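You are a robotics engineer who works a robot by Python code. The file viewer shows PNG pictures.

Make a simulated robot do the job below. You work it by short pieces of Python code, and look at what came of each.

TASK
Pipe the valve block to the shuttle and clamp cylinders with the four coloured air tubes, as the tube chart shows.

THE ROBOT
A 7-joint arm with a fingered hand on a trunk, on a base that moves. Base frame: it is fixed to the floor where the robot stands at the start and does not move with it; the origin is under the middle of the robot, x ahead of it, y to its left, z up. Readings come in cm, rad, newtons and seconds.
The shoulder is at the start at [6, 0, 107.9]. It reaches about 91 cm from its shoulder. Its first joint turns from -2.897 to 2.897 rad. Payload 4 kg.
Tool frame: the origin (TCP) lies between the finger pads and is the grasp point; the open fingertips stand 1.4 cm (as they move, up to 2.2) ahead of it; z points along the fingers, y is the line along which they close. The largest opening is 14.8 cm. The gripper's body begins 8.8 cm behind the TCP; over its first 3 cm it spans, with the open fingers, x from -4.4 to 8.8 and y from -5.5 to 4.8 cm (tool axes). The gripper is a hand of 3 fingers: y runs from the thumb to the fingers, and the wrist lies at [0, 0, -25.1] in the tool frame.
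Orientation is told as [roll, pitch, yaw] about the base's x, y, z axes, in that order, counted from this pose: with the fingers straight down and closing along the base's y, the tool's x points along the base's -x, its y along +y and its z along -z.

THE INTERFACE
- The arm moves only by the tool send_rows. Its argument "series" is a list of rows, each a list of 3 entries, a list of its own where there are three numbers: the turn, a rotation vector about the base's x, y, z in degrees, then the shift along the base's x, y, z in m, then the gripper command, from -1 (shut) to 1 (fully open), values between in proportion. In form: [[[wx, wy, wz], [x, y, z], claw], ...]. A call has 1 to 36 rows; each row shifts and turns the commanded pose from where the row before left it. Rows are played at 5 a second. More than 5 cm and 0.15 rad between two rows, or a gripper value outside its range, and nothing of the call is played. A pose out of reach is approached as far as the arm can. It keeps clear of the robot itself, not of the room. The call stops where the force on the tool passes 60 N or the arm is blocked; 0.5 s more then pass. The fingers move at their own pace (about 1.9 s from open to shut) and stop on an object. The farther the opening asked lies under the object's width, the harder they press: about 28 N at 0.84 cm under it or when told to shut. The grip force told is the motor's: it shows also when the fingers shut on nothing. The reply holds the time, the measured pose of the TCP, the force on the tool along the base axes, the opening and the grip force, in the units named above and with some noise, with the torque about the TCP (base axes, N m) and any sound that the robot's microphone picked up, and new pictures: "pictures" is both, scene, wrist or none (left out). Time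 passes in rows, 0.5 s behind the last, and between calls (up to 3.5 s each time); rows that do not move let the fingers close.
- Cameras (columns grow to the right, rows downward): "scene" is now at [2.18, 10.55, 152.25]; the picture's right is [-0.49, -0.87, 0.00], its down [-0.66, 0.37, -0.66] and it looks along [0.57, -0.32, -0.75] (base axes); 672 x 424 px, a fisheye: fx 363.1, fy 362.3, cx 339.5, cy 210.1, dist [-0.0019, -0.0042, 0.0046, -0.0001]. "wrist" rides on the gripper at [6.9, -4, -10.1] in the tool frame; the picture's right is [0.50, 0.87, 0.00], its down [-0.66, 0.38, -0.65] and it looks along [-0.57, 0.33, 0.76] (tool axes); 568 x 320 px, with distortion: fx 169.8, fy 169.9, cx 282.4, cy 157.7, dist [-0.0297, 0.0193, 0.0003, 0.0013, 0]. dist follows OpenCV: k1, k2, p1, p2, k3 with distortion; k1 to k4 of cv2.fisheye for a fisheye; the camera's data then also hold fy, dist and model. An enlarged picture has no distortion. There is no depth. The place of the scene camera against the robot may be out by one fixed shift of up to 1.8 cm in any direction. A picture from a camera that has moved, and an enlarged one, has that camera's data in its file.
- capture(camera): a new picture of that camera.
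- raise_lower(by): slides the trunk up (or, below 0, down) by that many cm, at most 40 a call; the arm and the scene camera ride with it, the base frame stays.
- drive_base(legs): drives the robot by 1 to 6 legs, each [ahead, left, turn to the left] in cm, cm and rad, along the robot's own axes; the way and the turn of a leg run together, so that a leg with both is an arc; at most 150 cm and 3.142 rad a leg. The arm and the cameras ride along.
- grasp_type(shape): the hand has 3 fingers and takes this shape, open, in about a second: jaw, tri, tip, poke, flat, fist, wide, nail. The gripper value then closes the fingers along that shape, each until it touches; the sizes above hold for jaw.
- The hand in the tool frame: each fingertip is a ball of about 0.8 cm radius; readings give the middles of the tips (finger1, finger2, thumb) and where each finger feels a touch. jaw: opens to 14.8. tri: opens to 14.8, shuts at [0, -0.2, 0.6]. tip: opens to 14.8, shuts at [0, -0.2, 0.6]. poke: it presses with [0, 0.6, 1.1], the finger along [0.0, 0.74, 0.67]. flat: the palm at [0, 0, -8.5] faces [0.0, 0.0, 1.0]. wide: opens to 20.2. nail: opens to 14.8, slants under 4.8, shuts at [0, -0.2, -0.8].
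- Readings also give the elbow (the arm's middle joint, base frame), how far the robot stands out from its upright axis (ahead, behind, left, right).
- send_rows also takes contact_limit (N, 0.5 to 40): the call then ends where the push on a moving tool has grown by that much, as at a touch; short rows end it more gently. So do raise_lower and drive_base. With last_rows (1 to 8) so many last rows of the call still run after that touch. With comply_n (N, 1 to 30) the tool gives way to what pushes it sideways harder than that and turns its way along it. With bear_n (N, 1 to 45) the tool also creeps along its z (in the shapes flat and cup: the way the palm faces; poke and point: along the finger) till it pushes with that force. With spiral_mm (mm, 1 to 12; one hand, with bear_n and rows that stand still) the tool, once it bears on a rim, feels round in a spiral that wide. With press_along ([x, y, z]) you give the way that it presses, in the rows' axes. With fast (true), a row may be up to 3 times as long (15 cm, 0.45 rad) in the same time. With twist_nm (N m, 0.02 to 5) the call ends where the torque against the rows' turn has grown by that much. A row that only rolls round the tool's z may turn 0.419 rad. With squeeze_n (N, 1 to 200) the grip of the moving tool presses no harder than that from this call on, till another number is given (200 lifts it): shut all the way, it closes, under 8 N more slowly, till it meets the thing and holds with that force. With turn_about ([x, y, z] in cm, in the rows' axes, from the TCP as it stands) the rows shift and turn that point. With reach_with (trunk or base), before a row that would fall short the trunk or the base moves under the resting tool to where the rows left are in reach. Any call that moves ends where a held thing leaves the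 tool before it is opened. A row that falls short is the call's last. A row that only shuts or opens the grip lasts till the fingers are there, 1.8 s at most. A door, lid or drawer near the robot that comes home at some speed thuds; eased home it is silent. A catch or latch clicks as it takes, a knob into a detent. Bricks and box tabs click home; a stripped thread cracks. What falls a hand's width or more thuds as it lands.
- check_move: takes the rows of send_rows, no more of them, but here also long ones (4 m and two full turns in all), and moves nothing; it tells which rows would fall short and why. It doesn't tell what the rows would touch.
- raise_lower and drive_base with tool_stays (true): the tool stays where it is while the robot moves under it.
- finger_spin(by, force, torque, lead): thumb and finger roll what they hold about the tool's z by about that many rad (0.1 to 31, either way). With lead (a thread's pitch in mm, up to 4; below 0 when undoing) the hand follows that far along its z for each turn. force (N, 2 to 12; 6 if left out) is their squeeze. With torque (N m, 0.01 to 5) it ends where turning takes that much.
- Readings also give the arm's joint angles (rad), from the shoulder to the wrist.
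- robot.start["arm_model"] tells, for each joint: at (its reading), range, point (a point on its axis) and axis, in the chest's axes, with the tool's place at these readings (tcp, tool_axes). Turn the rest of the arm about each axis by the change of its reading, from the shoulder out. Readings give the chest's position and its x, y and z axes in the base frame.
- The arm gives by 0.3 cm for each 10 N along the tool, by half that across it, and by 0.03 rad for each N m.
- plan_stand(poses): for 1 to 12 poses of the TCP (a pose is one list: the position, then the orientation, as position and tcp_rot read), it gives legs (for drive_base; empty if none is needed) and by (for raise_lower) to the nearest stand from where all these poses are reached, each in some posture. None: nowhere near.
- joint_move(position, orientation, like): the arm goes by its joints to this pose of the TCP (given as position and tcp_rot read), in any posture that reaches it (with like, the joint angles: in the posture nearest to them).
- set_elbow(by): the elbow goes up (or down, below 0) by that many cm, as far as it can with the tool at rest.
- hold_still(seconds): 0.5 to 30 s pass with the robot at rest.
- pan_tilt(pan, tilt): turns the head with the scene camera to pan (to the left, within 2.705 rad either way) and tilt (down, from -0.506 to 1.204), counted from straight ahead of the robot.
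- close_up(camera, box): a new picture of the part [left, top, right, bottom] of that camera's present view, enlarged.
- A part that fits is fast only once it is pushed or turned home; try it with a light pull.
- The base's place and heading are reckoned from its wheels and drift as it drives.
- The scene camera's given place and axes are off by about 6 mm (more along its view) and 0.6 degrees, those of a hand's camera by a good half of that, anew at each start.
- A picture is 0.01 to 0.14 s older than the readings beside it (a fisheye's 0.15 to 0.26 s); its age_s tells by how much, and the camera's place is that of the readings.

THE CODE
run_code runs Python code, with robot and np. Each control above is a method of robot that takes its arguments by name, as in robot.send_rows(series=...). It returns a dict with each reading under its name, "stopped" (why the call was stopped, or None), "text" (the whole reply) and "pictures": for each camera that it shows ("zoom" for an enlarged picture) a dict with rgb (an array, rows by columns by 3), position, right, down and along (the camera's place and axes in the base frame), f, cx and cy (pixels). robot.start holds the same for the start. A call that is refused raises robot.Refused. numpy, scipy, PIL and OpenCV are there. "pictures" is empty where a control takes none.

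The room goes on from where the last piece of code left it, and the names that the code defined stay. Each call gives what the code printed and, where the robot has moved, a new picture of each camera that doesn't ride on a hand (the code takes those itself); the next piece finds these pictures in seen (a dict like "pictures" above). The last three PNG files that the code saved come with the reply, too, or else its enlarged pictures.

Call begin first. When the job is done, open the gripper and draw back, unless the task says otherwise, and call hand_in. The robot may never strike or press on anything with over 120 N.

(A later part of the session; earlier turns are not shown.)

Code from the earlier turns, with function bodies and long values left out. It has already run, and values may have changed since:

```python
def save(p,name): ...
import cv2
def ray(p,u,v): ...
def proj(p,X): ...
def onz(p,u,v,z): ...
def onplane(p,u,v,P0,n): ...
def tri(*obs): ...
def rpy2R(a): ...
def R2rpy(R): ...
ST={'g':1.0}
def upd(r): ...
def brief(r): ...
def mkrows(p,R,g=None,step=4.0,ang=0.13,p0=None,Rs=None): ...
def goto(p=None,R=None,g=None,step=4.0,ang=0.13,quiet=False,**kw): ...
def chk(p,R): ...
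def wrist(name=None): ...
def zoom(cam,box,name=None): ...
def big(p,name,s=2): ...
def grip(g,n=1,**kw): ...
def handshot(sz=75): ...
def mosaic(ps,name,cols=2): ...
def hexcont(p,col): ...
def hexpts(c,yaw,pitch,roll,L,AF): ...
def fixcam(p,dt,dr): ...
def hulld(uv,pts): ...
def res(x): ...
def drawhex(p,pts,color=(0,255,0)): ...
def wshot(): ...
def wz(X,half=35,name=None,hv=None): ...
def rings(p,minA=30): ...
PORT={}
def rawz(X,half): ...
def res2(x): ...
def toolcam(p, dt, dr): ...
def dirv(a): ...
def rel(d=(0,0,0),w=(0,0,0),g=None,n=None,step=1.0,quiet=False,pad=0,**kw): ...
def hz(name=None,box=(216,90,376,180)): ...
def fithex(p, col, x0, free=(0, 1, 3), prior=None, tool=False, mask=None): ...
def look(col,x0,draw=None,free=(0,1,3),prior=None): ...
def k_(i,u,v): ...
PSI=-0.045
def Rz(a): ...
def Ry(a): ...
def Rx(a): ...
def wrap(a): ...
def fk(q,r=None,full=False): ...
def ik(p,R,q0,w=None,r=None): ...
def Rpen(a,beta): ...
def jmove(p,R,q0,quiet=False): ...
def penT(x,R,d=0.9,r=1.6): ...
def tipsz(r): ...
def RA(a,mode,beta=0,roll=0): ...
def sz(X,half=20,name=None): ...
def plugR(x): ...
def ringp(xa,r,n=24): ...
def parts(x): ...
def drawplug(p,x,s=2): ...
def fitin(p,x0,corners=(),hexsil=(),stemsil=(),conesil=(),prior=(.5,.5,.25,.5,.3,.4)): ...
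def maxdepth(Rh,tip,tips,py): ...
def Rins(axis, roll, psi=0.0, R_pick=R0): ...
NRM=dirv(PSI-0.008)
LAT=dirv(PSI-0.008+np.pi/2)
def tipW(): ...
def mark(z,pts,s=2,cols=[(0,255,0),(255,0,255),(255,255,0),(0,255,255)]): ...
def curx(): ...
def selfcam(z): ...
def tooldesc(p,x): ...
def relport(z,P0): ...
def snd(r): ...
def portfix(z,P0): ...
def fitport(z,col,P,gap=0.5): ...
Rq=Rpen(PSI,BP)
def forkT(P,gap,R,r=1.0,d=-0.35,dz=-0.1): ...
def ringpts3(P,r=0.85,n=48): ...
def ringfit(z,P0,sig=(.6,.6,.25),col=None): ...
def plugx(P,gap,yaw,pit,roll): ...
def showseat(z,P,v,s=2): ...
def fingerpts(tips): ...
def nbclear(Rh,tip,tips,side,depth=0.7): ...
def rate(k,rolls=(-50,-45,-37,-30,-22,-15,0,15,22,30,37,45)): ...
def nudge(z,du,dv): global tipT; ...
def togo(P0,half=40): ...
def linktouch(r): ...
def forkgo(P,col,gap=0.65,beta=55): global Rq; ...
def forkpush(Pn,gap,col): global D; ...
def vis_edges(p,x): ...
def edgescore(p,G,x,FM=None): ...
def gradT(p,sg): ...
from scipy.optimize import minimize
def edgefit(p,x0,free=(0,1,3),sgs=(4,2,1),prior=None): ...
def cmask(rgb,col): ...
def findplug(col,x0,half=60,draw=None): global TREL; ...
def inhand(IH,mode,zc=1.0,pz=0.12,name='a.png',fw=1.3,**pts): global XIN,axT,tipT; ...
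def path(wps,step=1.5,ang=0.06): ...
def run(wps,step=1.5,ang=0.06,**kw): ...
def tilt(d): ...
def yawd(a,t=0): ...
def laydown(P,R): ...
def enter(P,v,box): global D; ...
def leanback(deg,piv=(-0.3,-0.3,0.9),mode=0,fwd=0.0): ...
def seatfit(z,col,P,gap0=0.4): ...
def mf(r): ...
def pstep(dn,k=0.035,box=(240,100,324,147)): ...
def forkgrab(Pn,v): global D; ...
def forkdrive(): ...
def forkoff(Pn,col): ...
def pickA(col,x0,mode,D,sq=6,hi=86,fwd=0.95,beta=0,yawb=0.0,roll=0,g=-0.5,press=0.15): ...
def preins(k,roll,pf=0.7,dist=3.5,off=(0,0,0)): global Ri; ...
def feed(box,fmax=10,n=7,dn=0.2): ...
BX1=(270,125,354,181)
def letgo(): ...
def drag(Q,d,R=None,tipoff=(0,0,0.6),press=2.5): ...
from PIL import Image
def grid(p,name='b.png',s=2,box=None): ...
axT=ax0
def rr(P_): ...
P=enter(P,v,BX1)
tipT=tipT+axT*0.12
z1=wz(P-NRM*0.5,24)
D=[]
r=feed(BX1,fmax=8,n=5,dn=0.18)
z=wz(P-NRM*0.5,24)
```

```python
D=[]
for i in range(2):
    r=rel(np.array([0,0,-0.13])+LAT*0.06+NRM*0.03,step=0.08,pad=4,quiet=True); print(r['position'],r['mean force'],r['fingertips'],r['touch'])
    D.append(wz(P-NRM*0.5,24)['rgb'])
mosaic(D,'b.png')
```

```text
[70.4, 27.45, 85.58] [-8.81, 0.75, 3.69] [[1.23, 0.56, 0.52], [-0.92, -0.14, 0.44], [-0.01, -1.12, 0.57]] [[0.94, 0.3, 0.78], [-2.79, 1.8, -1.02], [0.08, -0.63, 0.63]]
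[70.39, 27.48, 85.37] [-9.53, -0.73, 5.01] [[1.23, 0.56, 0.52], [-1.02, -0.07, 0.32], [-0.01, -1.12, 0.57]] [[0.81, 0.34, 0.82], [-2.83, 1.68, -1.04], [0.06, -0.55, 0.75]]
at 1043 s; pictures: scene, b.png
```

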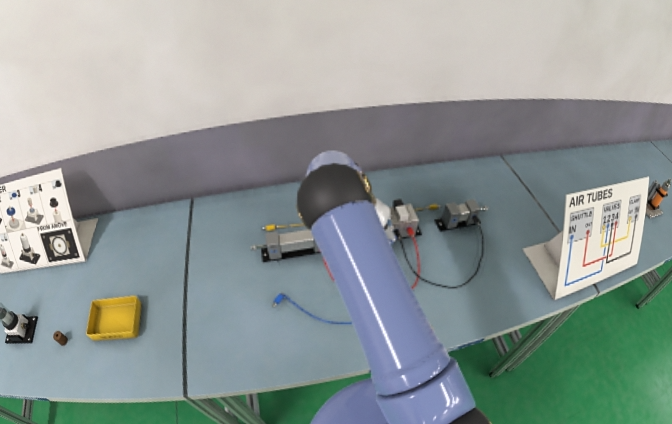

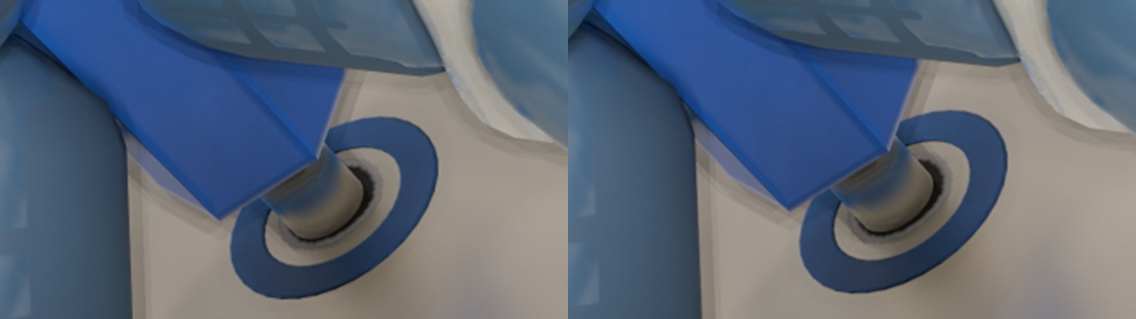

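```python
r=rel([0,0,0.15],step=0.08,pad=3,quiet=True); print(r['position'],r['mean force'])
F=-mf(ST['r'])@NRM
r=rel(-NRM*0.03*F,step=0.2,pad=2,quiet=True); print(r['position'],r['mean force'])
z1=wz(P-NRM*1.0,34)
r=rel(-NRM*0.15-ST['R'][:,2]*0.25,g=-0.76,n=2,pad=2)
z2=wz(P-NRM*1.0,34)
r=rel(-NRM*0.5-ST['R'][:,2]*0.6,g=-0.68,n=3,pad=1)
z3=wz(P-NRM*1.0,34)
mosaic([cv2.resize(d_['rgb'],(568,320)) for d_ in (z1,z2,z3)],'b.png')
```

```text
[70.39, 27.47, 85.39] [-8.96, 0.22, 1.88]
[70.2, 27.38, 85.63] [-4.72, -0.73, 1.87]
t 1046.2 pos [69.94, 27.59, 85.63] rot [-0.219, -0.401, -1.156] F [-8.4, -0.1, 2.0] T [-0.06, -0.18, -0.13] w 1.83 ff 0.0 stop None {'touch': [None, [-3.18, 1.93, -0.78], None]}
t 1047.5 pos [69.53, 27.85, 86.26] rot [-0.217, -0.405, -1.156] F [-7.2, -2.4, 2.7] T [-0.08, -0.22, -0.2] w 2.49 ff 0.0 stop None {'touch': [None, [-3.18, 2.49, -0.12], None]}
at 1047 s; pictures: scene, b.png
```

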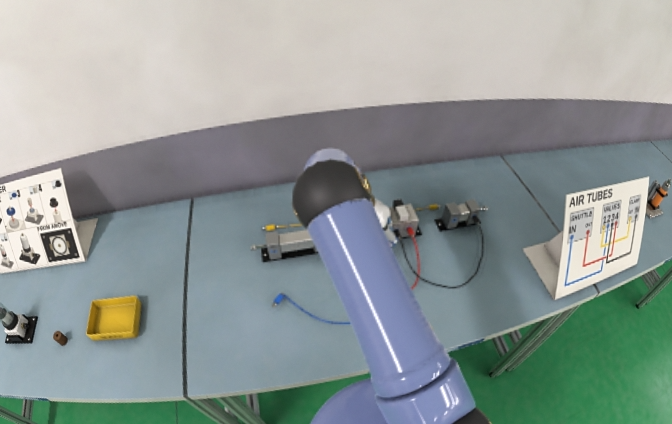

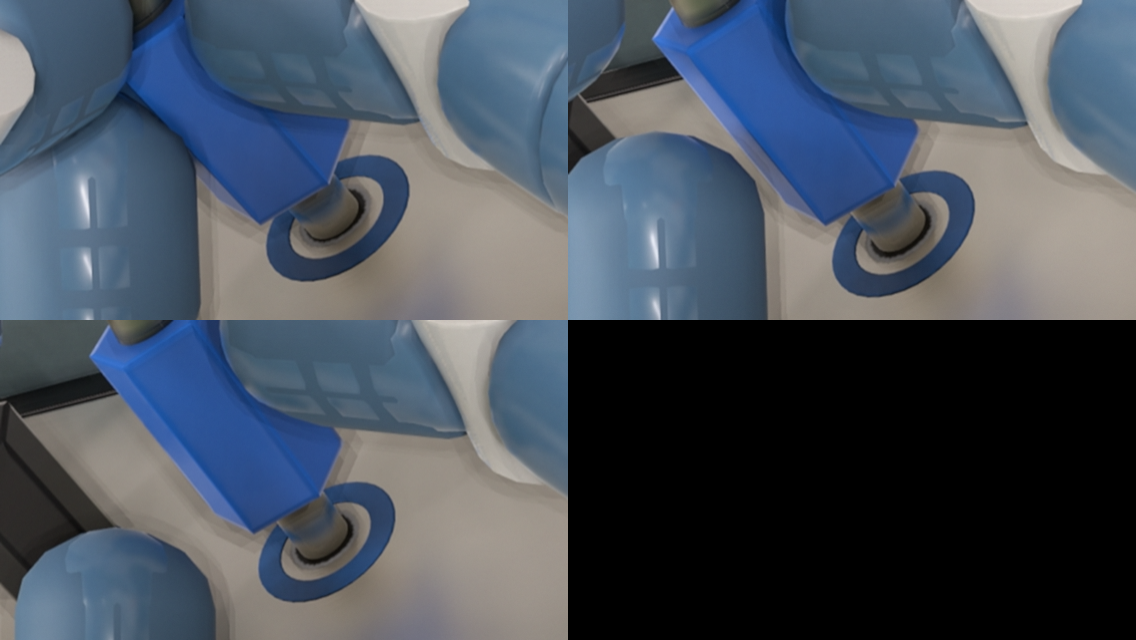

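```python
r=rel(-NRM*0.5-ST['R'][:,2]*0.4,step=0.3,pad=1)
r=rel(-NRM*0.4-ST['R'][:,2]*2.3,step=0.6,pad=1)
r=rel(-NRM*2+[0,0,6],step=1.5,g=-0.4,quiet=True)
Pn,v=forkgo(P,'blue',0.95)
```

```text
t 1048.8 pos [69.29, 28.09, 86.71] rot [-0.218, -0.401, -1.147] F [-0.6, -0.8, 0.9] T [-0.02, -0.02, -0.02] w 2.5 ff 0.0 stop None {'touch': [None, [-2.96, 3.15, -2.56], None]}
t 1050.0 pos [68.75, 29.19, 88.68] rot [-0.218, -0.401, -1.147] F [0.1, 0.0, -0.3] T [-0.01, 0.0, 0.03] w 2.38 ff 0.1 stop None {}
[71.964 27.629 85.212] 1.6937697266836742 [ 0.989 -0.052  0.009  0.007] 0.24493098146838152
t 1056.8 pos [67.65, 27.92, 87.79] rot [0.623, 0.785, -2.393] F [0.4, 0.5, -0.2] T [-0.01, -0.01, 0.01] w 3.34 ff 0.0 stop None {}
[69.549 29.264 87.673] 2.3183021882628667 [ 0.734 -0.064 -0.034 -0.32 ] 0.1926660999586726
at 1057 s; pictures: scene, a.png
```

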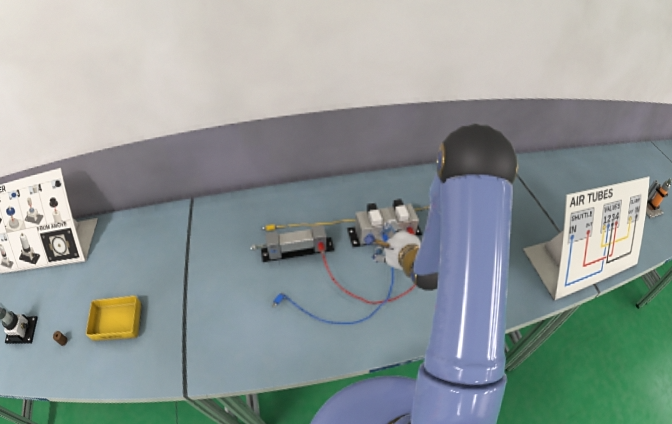

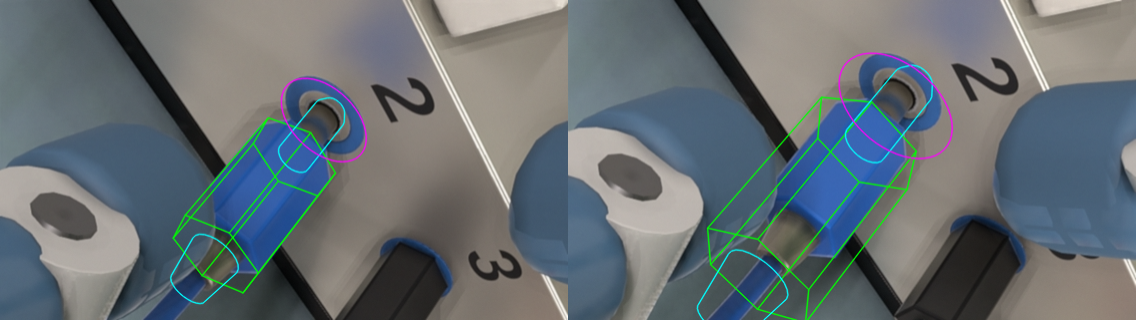

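```python
z=wz(P-NRM*1.5,40); grid(z)
```

```text
at 1057 s; pictures: b.png
```

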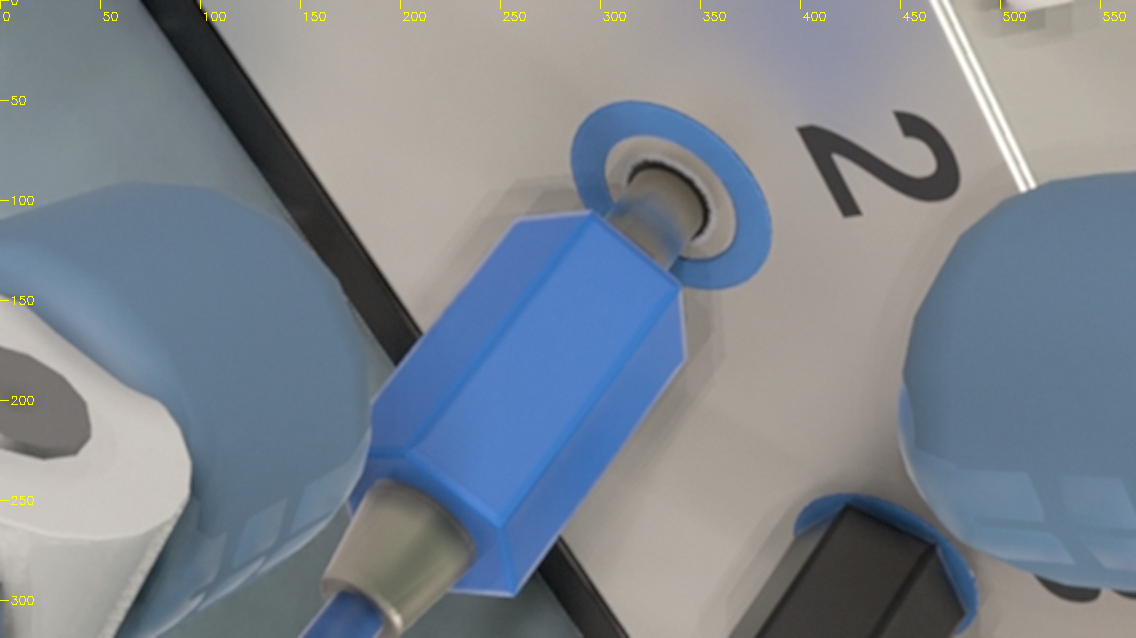

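```python
from scipy.ndimage import map_coordinates, gaussian_filter
ringfit0=ringfit
def ringfitB(z,P0,gap=0.9,sig=(.5,.5,.2)):
    rgb=z['rgb'].astype(float); B=(rgb[...,2]-rgb[...,0])/(rgb.sum(2)+30)
    h=proj(z,parts(plugx(P0,gap,PSI,-0.05,0))[0]); c0=proj(z,P0)[0]
    ppc=np.linalg.norm(proj(z,P0+z['right'])[0]-c0)
    uv=proj(z,ringpts3(P0)); dirp=h.mean(0)-c0; dirp/=np.linalg.norm(dirp)
    ok=(hulld(h,uv)>0.2*ppc)&(((uv-c0)@dirp)<0.25*ppc)
    def score(P,Bs,w):
        o=proj(z,ringpts3(P,0.865+w))[ok]; i=proj(z,ringpts3(P,0.865-w))[ok]
        f=lambda a: map_coordinates(Bs,[a[:,1],a[:,0]],order=1,mode='nearest')
        return np.mean(np.minimum(f(i)-f(o),0.2))
    Bs=gaussian_filter(B,2.5); best=max(((score(P0+z['right']*a+z['down']*b,Bs,0.13),a,b) for a in np.arange(-.6,.61,.1) for b in np.arange(-.6,.61,.1)))
    P=P0+z['right']*best[1]+z['down']*best[2]
    for sg,w in((2,0.1),(1,0.04)):
        Bs=gaussian_filter(B,sg); Ps=P.copy()
        s=minimize(lambda u:-score(Ps+u*0.1,Bs,w)+0.001*(((Ps+u*0.1-P0)/np.array(sig))**2).sum(),np.zeros(3),method='Nelder-Mead',options=dict(initial_simplex=np.vstack([np.zeros(3),np.eye(3)]),xatol=.03,fatol=1e-5)); P=Ps+s.x*0.1
    return P,-s.fun
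q=selfcam(z); Pn,e=ringfitB(q,PORT['V2']); v,e2=seatfit(q,'blue',Pn,0.95); print(Pn,e,v,e2)
Image.fromarray(showseat(q,Pn,v)).save('a.png')
```

```text
[73.012 27.07  84.179] 0.19984448391171541 [ 1.045 -0.007 -0.058 -0.476] 0.29536343923375363
at 1057 s; pictures: a.png
```

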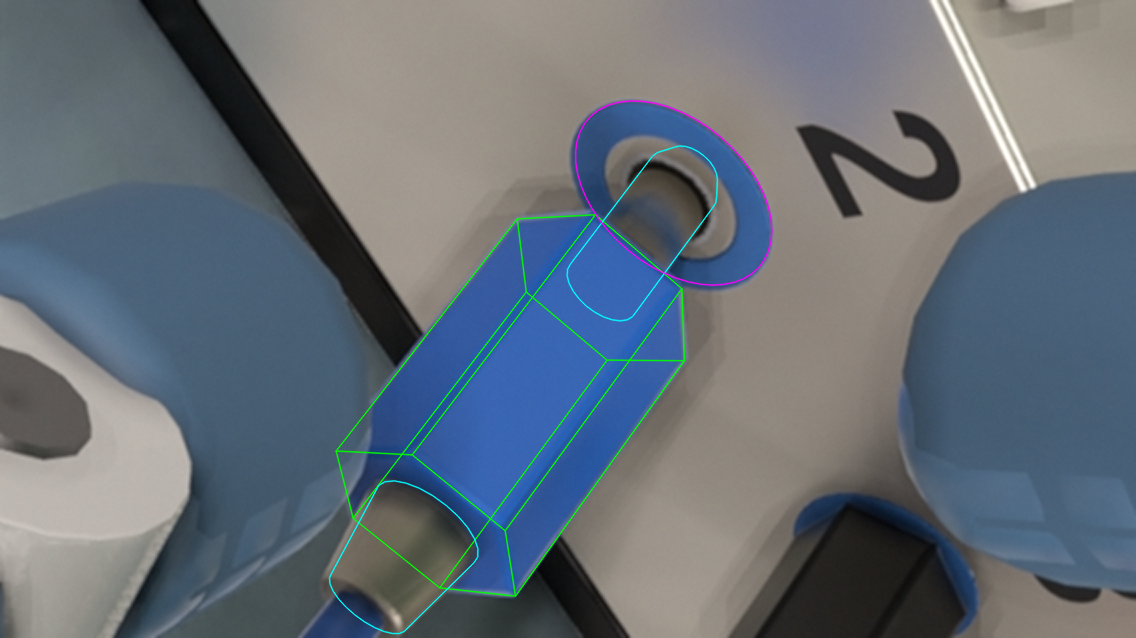

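```python
T=forkT(Pn,v[0],Rq)
r=rel(T+[-0.3,0,1.8]-ST['p'],g=-0.55,step=0.8,pad=2,contact_limit=3)
z=wz(Pn-NRM*1.5,50); q=selfcam(z); Pn,e=ringfitB(q,Pn); v,e2=seatfit(q,'blue',Pn,v[0]); print(Pn,e,v,e2)
Image.fromarray(showseat(q,Pn,v)).save('b.png')
assert abs(v[0]-1.03)<0.2 and np.linalg.norm(Pn-PORT['V2'])<0.5
forkgrab(Pn,v)
mosaic([cv2.resize(d_,(568,320)) for d_ in D],'a.png')
```

```text
t 1058.1 pos [68.92, 27.34, 86.6] rot [0.623, 0.785, -2.393] F [-0.5, -0.5, 0.0] T [0.0, 0.01, 0.05] w 3.34 ff 0.1 stop None {}
[73.025 27.104 84.179] 0.19999469683481863 [ 1.    -0.013 -0.067 -0.469] 0.30110228045721993
off [ 0.003 -0.15  -0.25 ]
t 1060.1 pos [69.22, 27.18, 84.69] rot [0.625, 0.785, -2.393] F [0.9, -1.0, 0.9] T [-0.03, -0.02, 0.0] w 3.38 ff 0.2 stop None {}
t 1063.8 pos [69.14, 27.16, 84.76] rot [0.625, 0.787, -2.392] F [-3.0, 0.4, 1.2] T [0.02, -0.05, 0.04] w 0.87 ff 5.0 stop None {'touch': [[1.01, 0.5, 1.42], [-0.58, 0.28, 0.74], [0.14, -0.69, 0.94]]}
[[1.11, 0.61, 0.58], [-0.95, 0.58, 0.51], [-0.04, -1.02, 0.56]] [-2.29, 0.52, 1.57]
t 1065.3 pos [69.04, 27.27, 84.83] rot [0.622, 0.786, -2.394] F [-5.4, -0.6, 0.5] T [-0.02, 0.0, 0.0] w 0.87 ff 5.2 stop None {'touch': [[0.82, 0.53, 1.33], [-0.6, 0.18, 0.84], [0.01, -0.71, 0.91]]}
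[-4.87, 0.13, 1.13]
at 1065 s; pictures: scene, b.png, a.png
```

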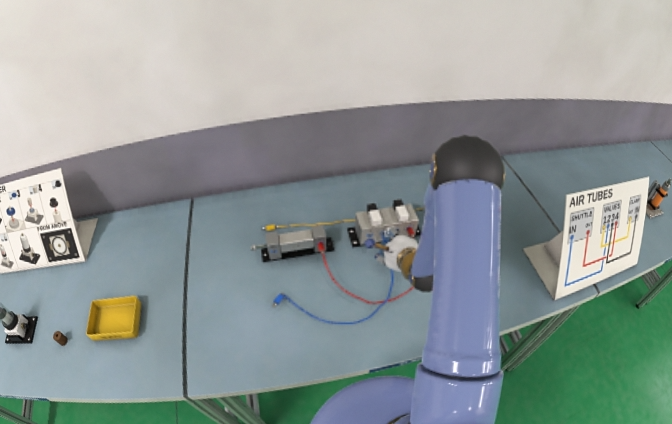

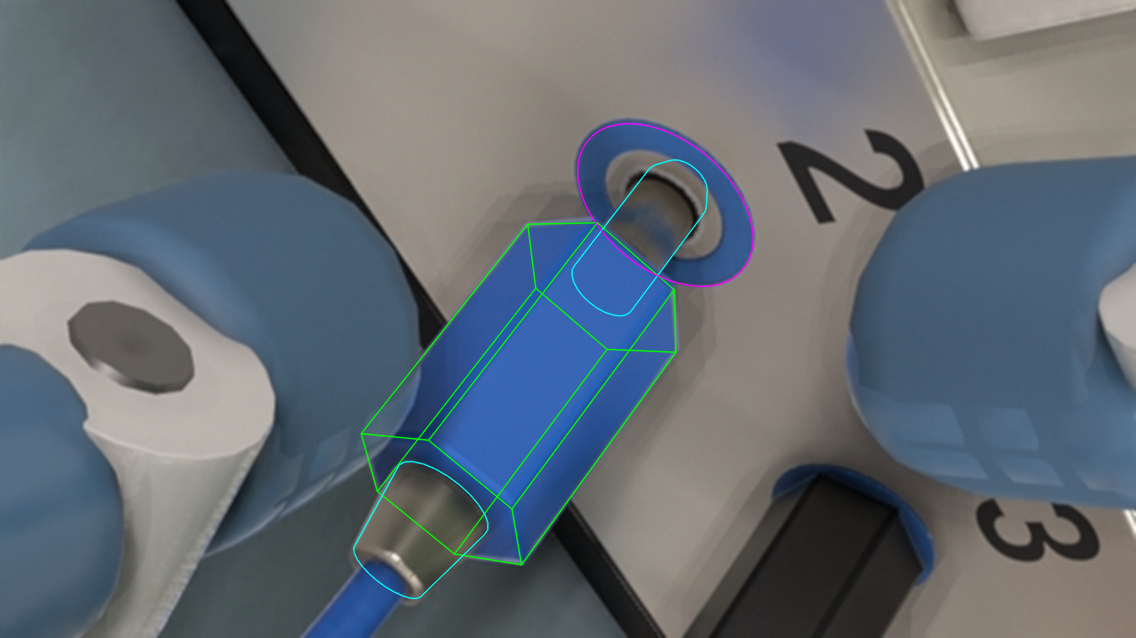

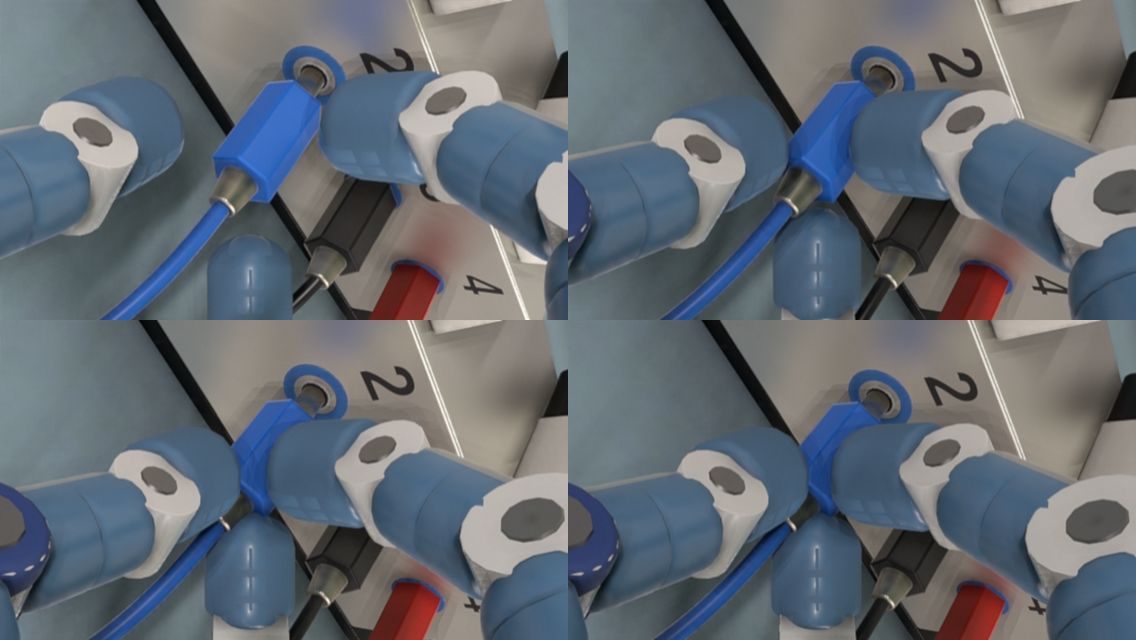

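```python
ok=forkdrive(); print(ok)
mosaic([cv2.resize(d_,(378,212)) for d_ in D[4:]],'a.png',3)
```

```text
[69.25, 27.35, 84.92] [-5.43, 0.11, 1.28] [[0.97, 0.63, 0.46], [-1.12, 0.54, 0.52], [-0.04, -1.02, 0.56]] 5.6 [] None
[69.29, 27.35, 84.85] [-7.78, 0.94, 1.94] [[0.9, 0.55, 0.45], [-1.12, 0.54, 0.52], [-0.04, -1.02, 0.56]] 5.1 [] None
[69.38, 27.35, 84.99] [-8.78, 0.92, 1.97] [[0.9, 0.55, 0.45], [-1.12, 0.54, 0.52], [-0.04, -1.02, 0.56]] 5.4 [] None
[69.57, 27.17, 85.04] [-12.36, 1.29, 2.06] [[0.9, 0.55, 0.45], [-1.12, 0.54, 0.52], [0.0, -1.19, 0.57]] 4.7 [] None
[70.04, 27.16, 85.12] [-10.3, 1.62, 1.74] [[0.9, 0.44, 0.56], [-1.12, 0.54, 0.52], [0.0, -1.19, 0.57]] 4.8 ['heard: snap'] None
[70.1, 27.21, 85.15] [-13.22, 1.33, 1.61] [[0.74, 0.45, 0.45], [-1.12, 0.54, 0.52], [-0.03, -1.18, 0.5]] 4.8 [] None
True
at 1073 s; pictures: scene, a.png
```

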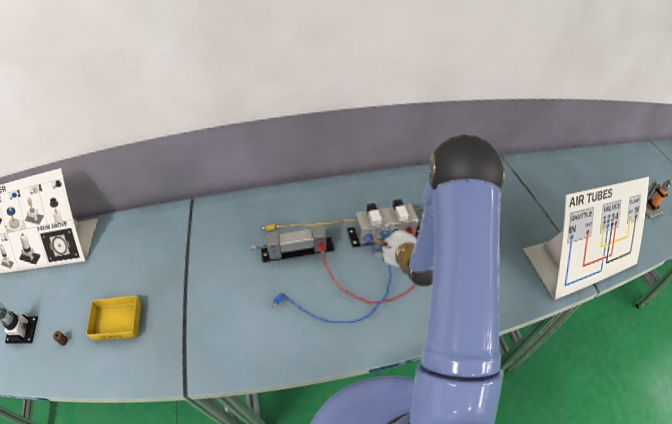

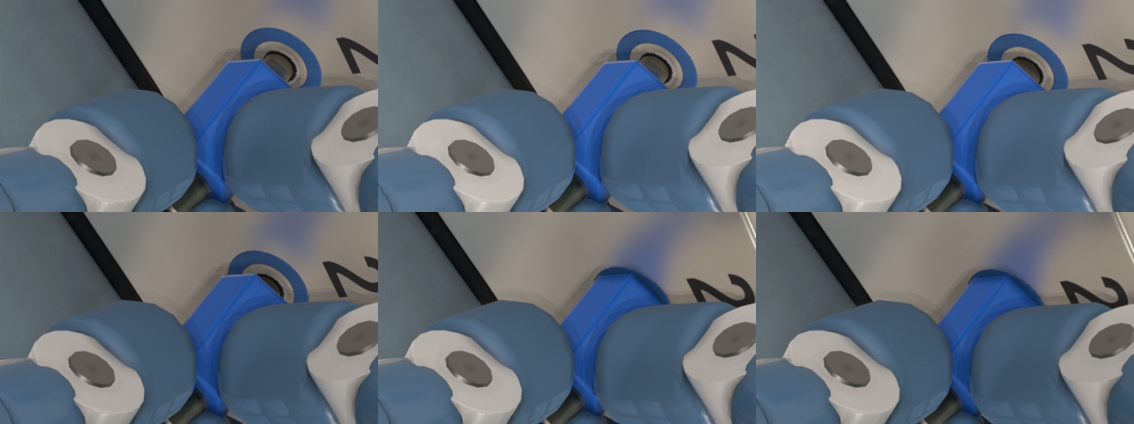

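```python
def forkoff2(Pn,col):
    F=-mf(ST['r'])@NRM
    pstep(-0.06*F); pstep(-0.3)
    im=D[-1]
    grip(-0.55,3); r=rel([-0.3,0,2.2],step=0.8,pad=2,contact_limit=4,quiet=True)
    z=wz(Pn-NRM*1.2,45); q=selfcam(z)
    Pn3,e=(ringfitB(q,Pn,0.05) if col=='blue' else ringfit(q,Pn)); v,e2=seatfit(q,col,Pn3,0.1); print('seat',Pn3,e,v,e2)
    mosaic([cv2.resize(d,(568,320)) for d in [D[0],im,z['rgb'],showseat(q,Pn3,v,1)]],'a.png')
    rel([-3,0,9],step=2,g=-0.4,quiet=True)
forkoff2(Pn,'blue')
r=jmove([58,50,98],RA(0,0),[0,0.5,0,1.6,0,1.0,-1.57])
r=goto([58,56,92],RA(0,0),quiet=True); rel(pad=2,quiet=True)
w=wshot(); big(w,'b.png')
```

```text
[69.88, 27.39, 85.19] [-0.36, 0.2, 0.98] [[0.7, 0.45, 0.4], [-0.87, 0.58, 0.55], [-0.06, -0.93, 0.48]] 5.7 [] None
[69.62, 27.42, 85.26] [0.94, -0.49, 2.13] [[0.64, 0.42, 0.34], [-0.74, 0.54, 0.51], [-0.01, -0.79, 0.45]] 5.8 [] None
numpy/_core/fromnumeric.py:3860: RuntimeWarning: Mean of empty slice.
  return _methods._mean(a, axis=axis, dtype=dtype,
numpy/_core/_methods.py:144: RuntimeWarning: invalid value encountered in scalar divide
  ret = ret.dtype.type(ret / rcount)
seat [73.21  27.786 83.71 ] nan [ 0.381 -0.035  0.054 -0.486] 0.14875512705608662
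t 1083.9 pos [58.05, 50.14, 98.04] rot [0.0, -0.004, -0.002] F [0.1, 0.3, 0.5] T [-0.02, -0.02, -0.02] w 4.34 ff 0.1 stop None {}
[-0.196  0.433  0.003  1.922 -0.002  0.787 -1.393] [-0.178, 0.431, 0.023, 1.922, -0.014, 0.785, -1.382]
at 1086 s; pictures: scene, a.png, b.png
```

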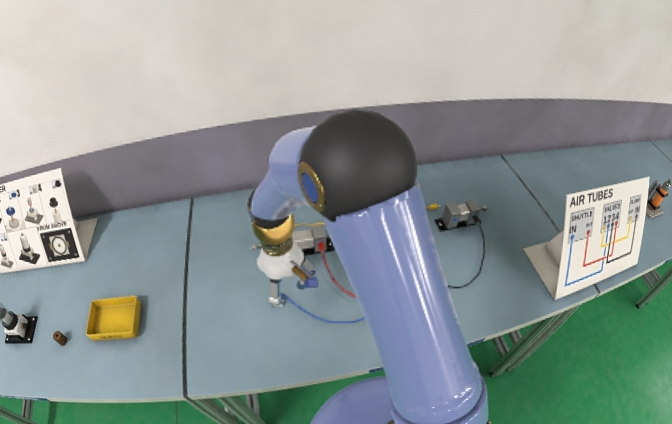

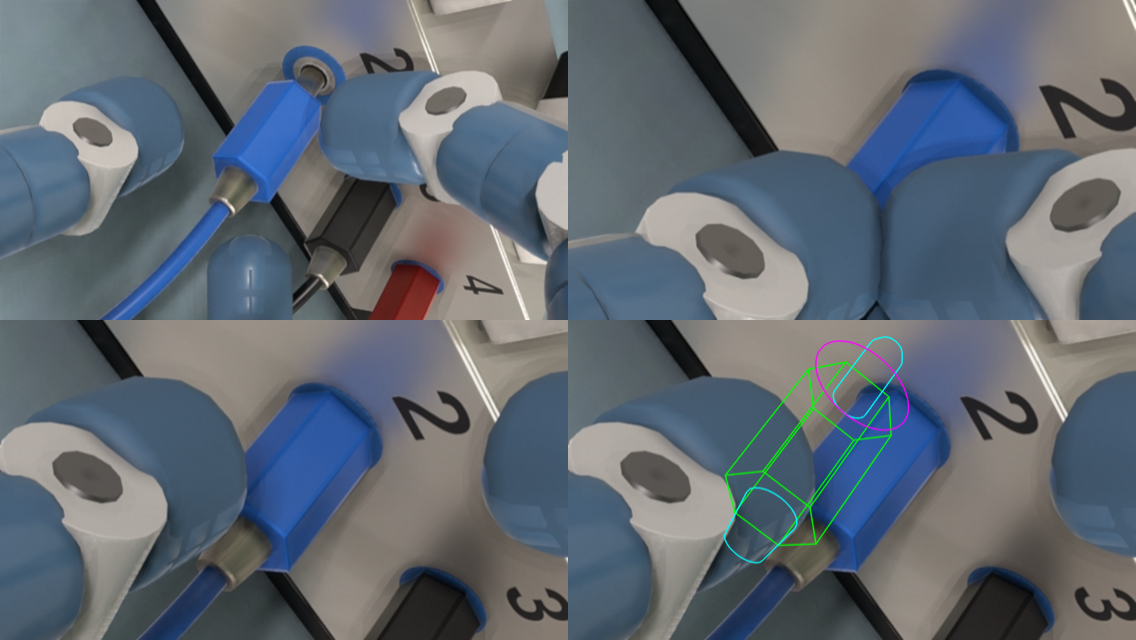

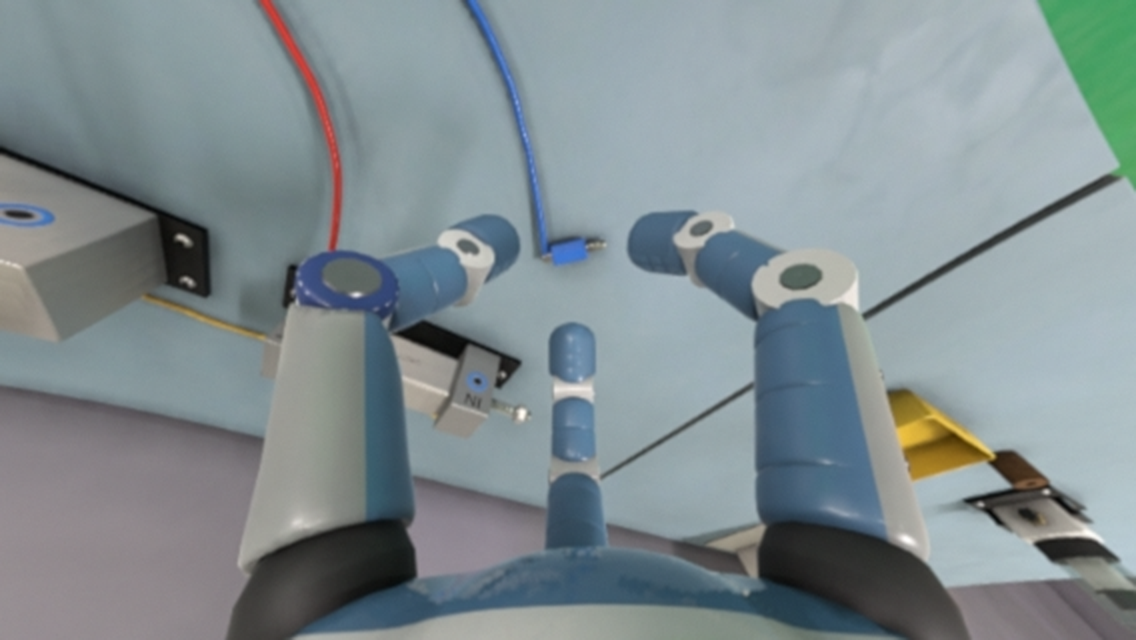

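```python
a_=onz(w,553/2,254/2,80.75); b_=onz(w,585/2,248/2,80.75); c_=(a_+b_)/2; yw=np.arctan2(*(b_-a_)[[1,0]]); print(c_,yw)
for uv in [(545,254),(535,180),(515,100),(475,0)]: print(onz(w,uv[0]/2,uv[1]/2,80.3))
R1=RA(yw,1); print(R2rpy(R1)); chk([c_[0],c_[1],82],R1)
goto([c_[0],c_[1],87],R1,g=-0.5,quiet=True); r=rel(pad=2,quiet=True); print(r['joint angles'])
D=[]; x=findplug('blue',[c_[0],c_[1],80.75,yw,0,0],draw=D); mosaic(D,'a.png',1); big(wshot(),'b.png')
```

```text
[62.301 58.281 80.75 ] 2.3115577997988495
[63.627 57.03  80.3  ]
[59.205 53.934 80.3  ]
[55.868 50.977 80.3  ]
[53.14  47.621 80.3  ]
[0.    0.    1.264]
every row is in reach
fingertips at the last pose, as now bent (base frame): [[60.0, 56.1, 81.3], [61.6, 61.1, 81.3], [65.1, 57.3, 81.3]]
[-0.103, 0.82, 0.335, 1.696, -0.393, 0.695, -2.211]
plug [62.242 58.416 80.75   2.369] err 0.33 in tool [-0.329  0.107  6.193]
at 1089 s; pictures: scene, a.png, b.png
```

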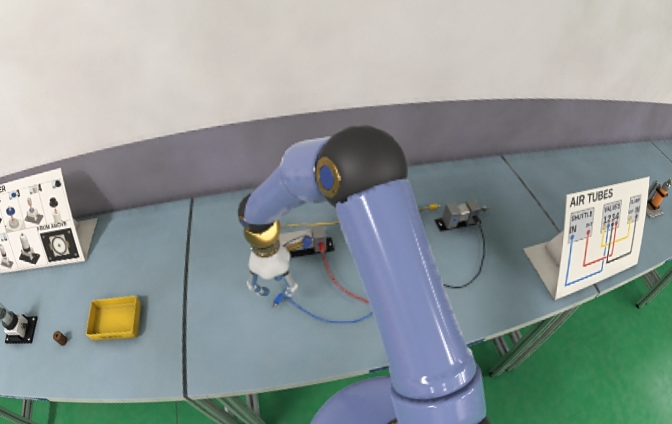

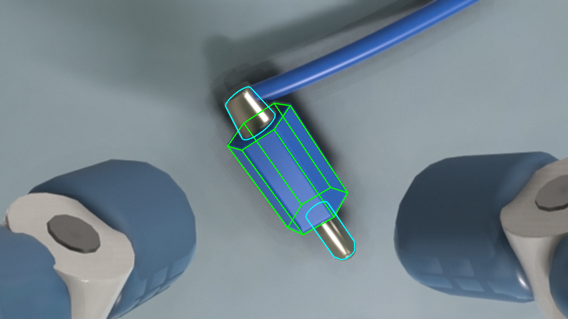

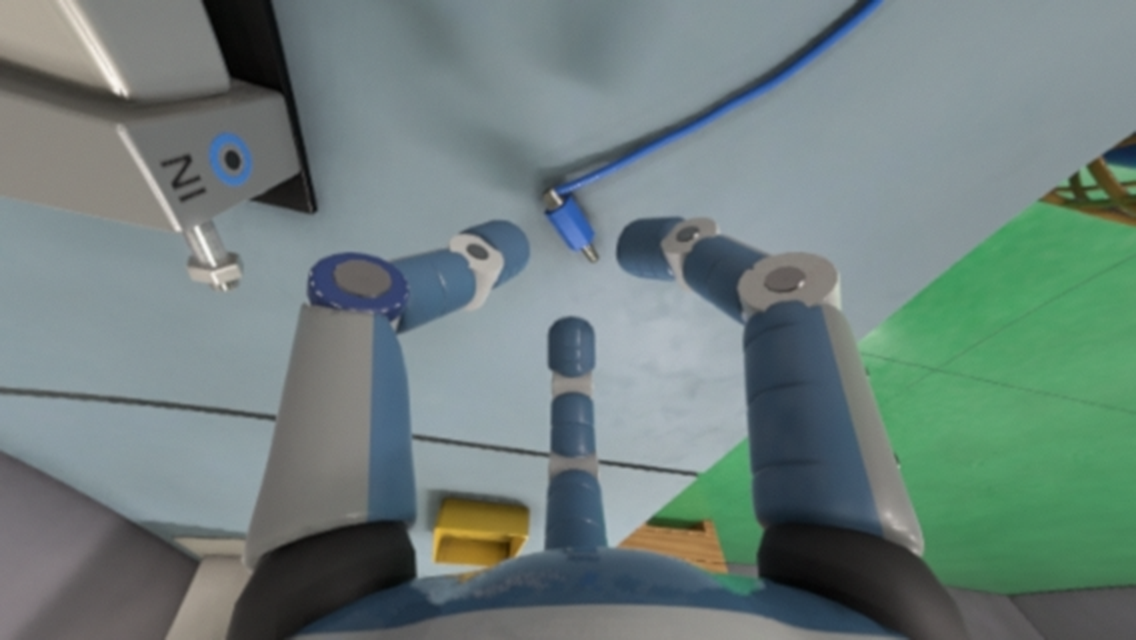

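```python
D=[]
x=pickA('blue',x,1,D,fwd=0.15,press=0.08)
r=rel([0,0,2.0],step=0.3,pad=3); print(r['fingertips'])
D.append(hz()['rgb'])
mosaic([cv2.resize(d_,(568,320)) for d_ in D],'a.png')
```

```text
plug [62.267 58.499 80.75   2.372] err 0.33 in tool [-0.008  0.118  5.312]
plug [62.372 58.28  80.75   2.37 ] err 0.33 in tool [0.325 0.265 2.589]
plug [62.257 58.379 80.75   2.369] err 0.33 in tool [0.183 0.31  1.048]
  corr [0.038 0.074 0.   ] fwd now 0.17
plug [62.21  58.421 80.75   2.366] err 0.33 in tool [0.231 0.356 1.228]
  corr [-0.019  0.036  0.   ] fwd now 0.19
t 1095.9 pos [62.69, 58.61, 81.58] rot [0.001, 0.007, 1.326] F [-0.8, -0.6, -0.3] T [0.02, 0.02, 0.01] w 3.74 ff 0.0 stop stopped in row 6: the force on the tool changed by as much as was asked; the commanded pose now lies on the row's line, as far along as the tool got {'touch': [None, [-2.13, 1.23, 1.51], None]}
t 1100.3 pos [62.59, 58.55, 81.44] rot [0.001, 0.007, 1.326] F [-0.3, -0.2, 3.6] T [0.02, 0.01, 0.0] w 2.08 ff 5.2 stop None {'touch': [[1.03, 0.77, 0.8], [-0.75, 0.77, 0.7], [0.38, -1.17, 0.68]]}
[[1.45, 0.94, 0.48], [-1.35, 0.65, 0.37], [-0.04, -1.45, 0.4]] [80.97 81.06 81.04] [-0.32, 0.07, 3.12]
t 1102.4 pos [62.73, 58.63, 83.21] rot [0.001, 0.007, 1.326] F [0.1, -0.5, 0.2] T [-0.01, -0.02, -0.01] w 1.74 ff 6.0 stop None {'touch': [[0.7, 0.51, 0.75], [-0.59, 0.71, 1.24], [0.14, -0.78, 0.73]]}
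[[1.18, 0.73, 0.4], [-1.09, 0.58, 0.36], [-0.02, -1.29, 0.46]]
at 1102 s; pictures: scene, a.png
```

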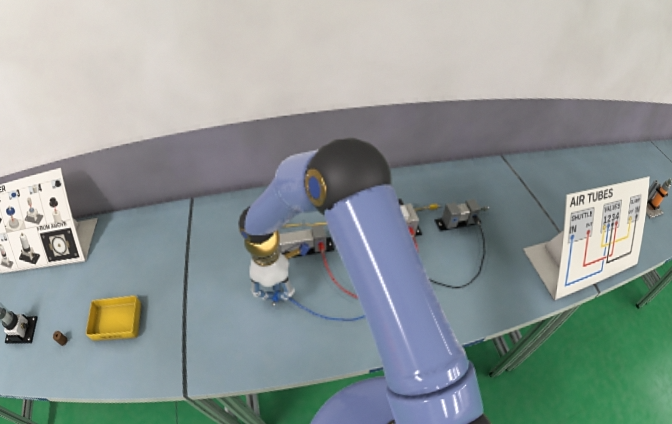

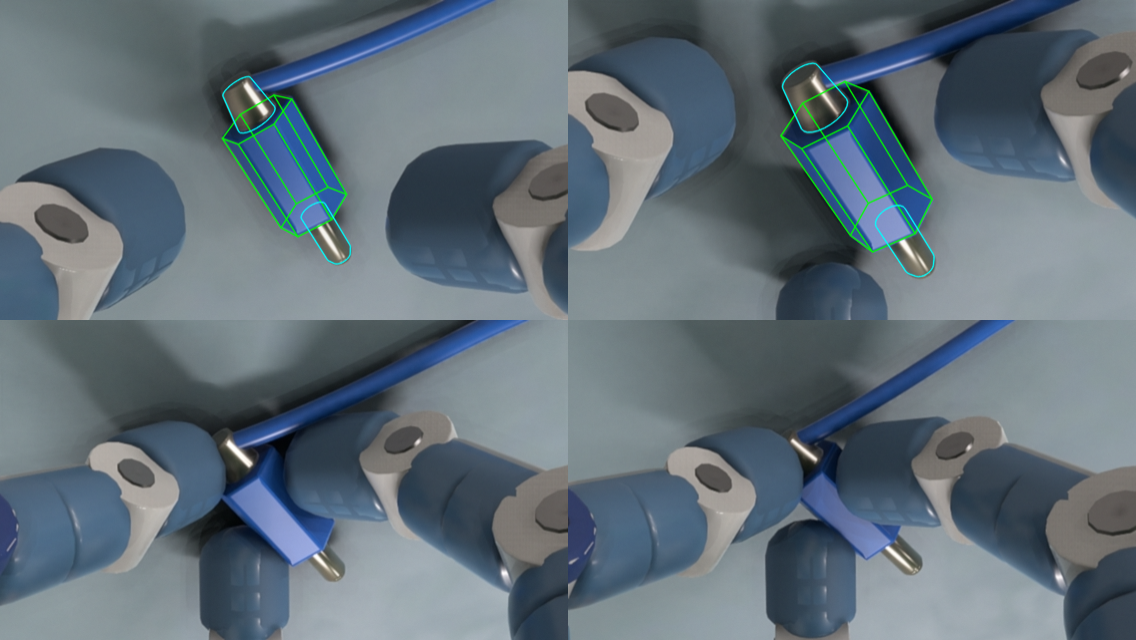

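```python
r=goto([62.7,57.5,84.0],RA(1.3,1),step=1,ang=0.08,quiet=True)
r=goto([62.5,56.5,84.0],RA(0.2,1),step=1,ang=0.08); print(r['joint angles'])
laydown([62.5,56.5],RA(0.2,1))
goto([62.5,56.5,87],RA(0.4,0),g=-0.5,quiet=True); rel(pad=2,quiet=True)
D=[]; x=findplug('blue',[62.8,56.6,80.75,0.5,0,0],draw=D); mosaic(D,'a.png',1); big(wshot(),'b.png')
```

```text
t 1105.2 pos [62.66, 57.83, 84.03] rot [-0.002, -0.001, 0.522] F [-0.7, 0.4, 0.6] T [0.0, 0.0, -0.01] w 1.62 ff 4.6 stop stopped in row 12: the held thing left the tool; the commanded pose is now the measured one {'touch': [[0.59, 0.86, 1.13], [-0.7, 0.82, 1.21], None]}
t 1106.3 pos [62.74, 57.67, 83.94] rot [-0.001, 0.003, 0.441] F [0.5, -0.3, -0.5] T [0.02, -0.01, -0.03] w 1.58 ff 3.7 stop stopped in row 3: the held thing left the tool; the commanded pose is now the measured one {'touch': [[0.7, 0.82, 1.05], [-0.71, 0.79, 1.11], None]}
[-0.243, 0.862, 0.124, 1.674, -0.166, 0.616, -1.574]
t 1107.3 pos [62.66, 57.51, 83.96] rot [-0.003, 0.002, 0.325] F [-0.4, -0.1, -0.6] T [-0.03, 0.0, -0.01] w 1.5 ff 3.9 stop stopped in row 3: the held thing left the tool; the commanded pose is now the measured one {'touch': [[0.66, 0.74, 1.09], [-0.66, 0.83, 1.08], [-0.01, -0.57, 0.94]]}
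t 1110.1 pos [62.64, 57.62, 82.1] rot [-0.003, 0.002, 0.325] F [-0.5, 0.4, 0.7] T [0.01, -0.02, 0.01] w 1.5 ff 5.3 stop stopped in row 11: the force on the tool changed by as much as was asked; the commanded pose now lies on the row's line, as far along as the tool got {'touch': [[0.63, 0.75, 1.03], [-0.68, 0.66, 1.0], [0.07, -0.59, 0.82]]}
plug [62.447 58.411 80.75   1.895] err 0.29 in tool [-0.564  1.85   6.143]
at 1115 s; pictures: scene, a.png, b.png
```

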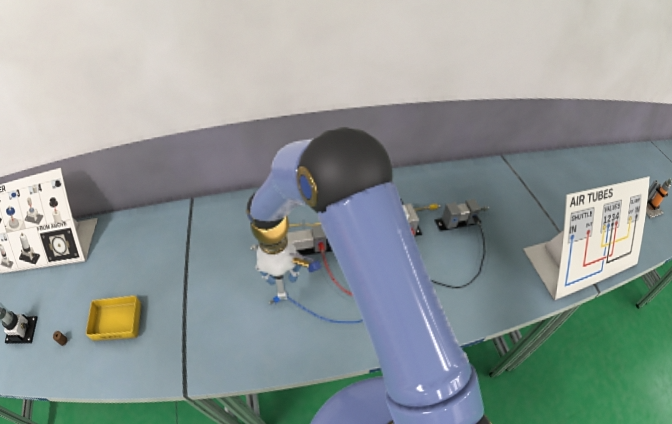

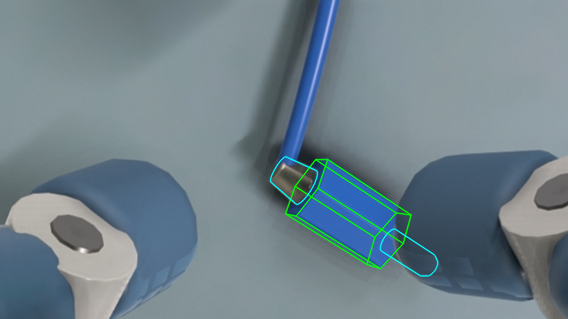

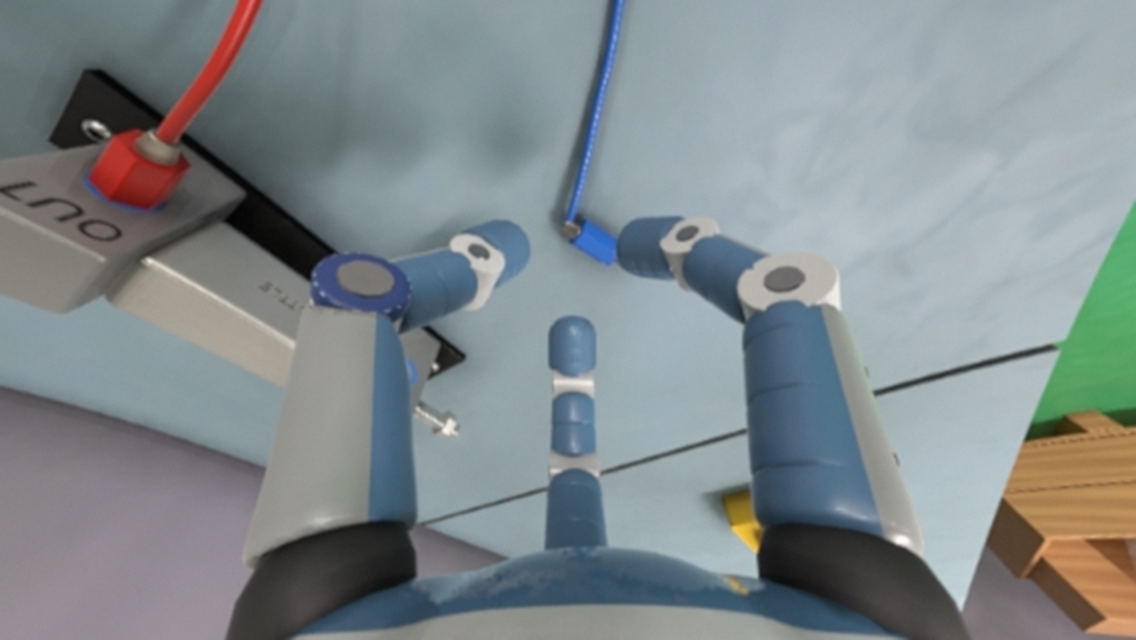

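```python
D=[]
x=pickA('blue',x,1,D,fwd=0.35,press=0.08,sq=8)
r=rel([0,0,1.0],step=0.3,pad=3); print(r['fingertips'])
D.append(hz()['rgb'])
rear=x[:3]-dirv(x[3])*2.0; p0=ST['p'].copy(); R0_=ST['R'].copy()
away=dirv(0.6)
N=5
for i in range(1,N+1):
    a=-1.6*i/N; pt=rear+Rz(a)@(p0-rear)+away*0.6*i/N
    for k in range(4):
        r=goto(pt,Rz(a)@R0_,step=0.5,ang=0.08,quiet=True)
        if not r['stopped']: break
    print(r['fingertips'],r['touch'])
    if i in(2,4,5): D.append(hz()['rgb'])
mosaic([cv2.resize(d_,(568,320)) for d_ in D[1:]],'a.png')
```

```text
plug [62.489 58.407 80.75   1.9  ] err 0.33 in tool [-0.035 -0.02   5.163]
plug [62.388 58.322 80.75   1.902] err 0.33 in tool [0.159 0.538 2.625]
plug [62.393 58.38  80.75   1.9  ] err 0.32 in tool [0.192 0.52  1.365]
  corr [-0.028  0.002  0.   ] fwd now 0.36
t 1121.3 pos [62.96, 58.06, 81.46] rot [0.002, -0.001, 0.849] F [0.3, -0.5, 0.8] T [-0.02, -0.04, -0.01] w 3.61 ff 0.1 stop stopped in row 6: the force on the tool changed by as much as was asked; the commanded pose now lies on the row's line, as far along as the tool got {'touch': [None, None, [-0.02, -2.85, 1.51]]}
t 1122.6 pos [62.96, 58.06, 81.49] rot [0.004, -0.001, 0.849] F [1.0, -0.7, 2.2] T [0.0, 0.02, -0.02] w 2.04 ff 0.0 stop stopped in row 4: the held thing left the tool; the commanded pose is now the measured one {'touch': [[1.41, 0.78, 1.43], [-1.51, 0.92, 1.52], None]}
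t 1125.3 pos [62.96, 58.05, 81.45] rot [0.004, -0.001, 0.849] F [0.5, -0.7, 3.7] T [-0.02, 0.03, 0.03] w 1.66 ff 4.9 stop None {'touch': [[1.04, 0.69, 0.85], [-0.6, 0.53, 0.74], [0.31, -1.04, 0.7]]}
[[1.44, 0.93, 0.56], [-0.96, 0.28, 0.36], [-0.04, -1.41, 0.49]] [80.89 81.09 80.95] [0.15, -0.6, 3.66]
t 1126.8 pos [62.92, 58.11, 82.32] rot [0.004, -0.001, 0.849] F [0.2, 0.3, 0.0] T [0.01, 0.0, 0.02] w 1.51 ff 7.8 stop None {'touch': [[0.85, 0.58, 0.84], [-0.64, 0.54, 1.07], [0.21, -0.68, 0.72]]}
[[1.3, 0.82, 0.5], [-0.96, 0.28, 0.36], [-0.03, -1.15, 0.42]]
[[1.3, 0.78, 0.48], [-0.96, 0.28, 0.36], [-0.01, -1.21, 0.46]] [[0.77, 0.69, 0.82], [-0.56, 0.43, 1.11], [0.22, -0.64, 0.7]]
[[1.3, 0.78, 0.48], [-0.96, 0.28, 0.36], [0.08, -1.15, 0.37]] [[0.81, 0.64, 0.72], [-0.46, 0.63, 1.19], [0.24, -0.67, 0.62]]
[[1.3, 0.78, 0.48], [-0.96, 0.28, 0.36], [0.08, -1.15, 0.37]] [[0.79, 0.59, 0.82], [-0.47, 0.61, 1.05], [0.22, -0.73, 0.68]]
[[1.19, 0.65, 0.48], [-0.97, 0.41, 0.37], [0.08, -1.15, 0.37]] [[0.71, 0.78, 0.79], [-0.64, 0.78, 1.14], [0.14, -0.75, 0.88]]
[[1.02, 0.69, 0.54], [-1.15, 0.33, 0.37], [0.08, -1.15, 0.37]] [[0.63, 0.71, 0.74], [-0.52, 0.72, 1.05], [-0.05, -0.7, 0.84]]
at 1134 s; pictures: scene, a.png
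```

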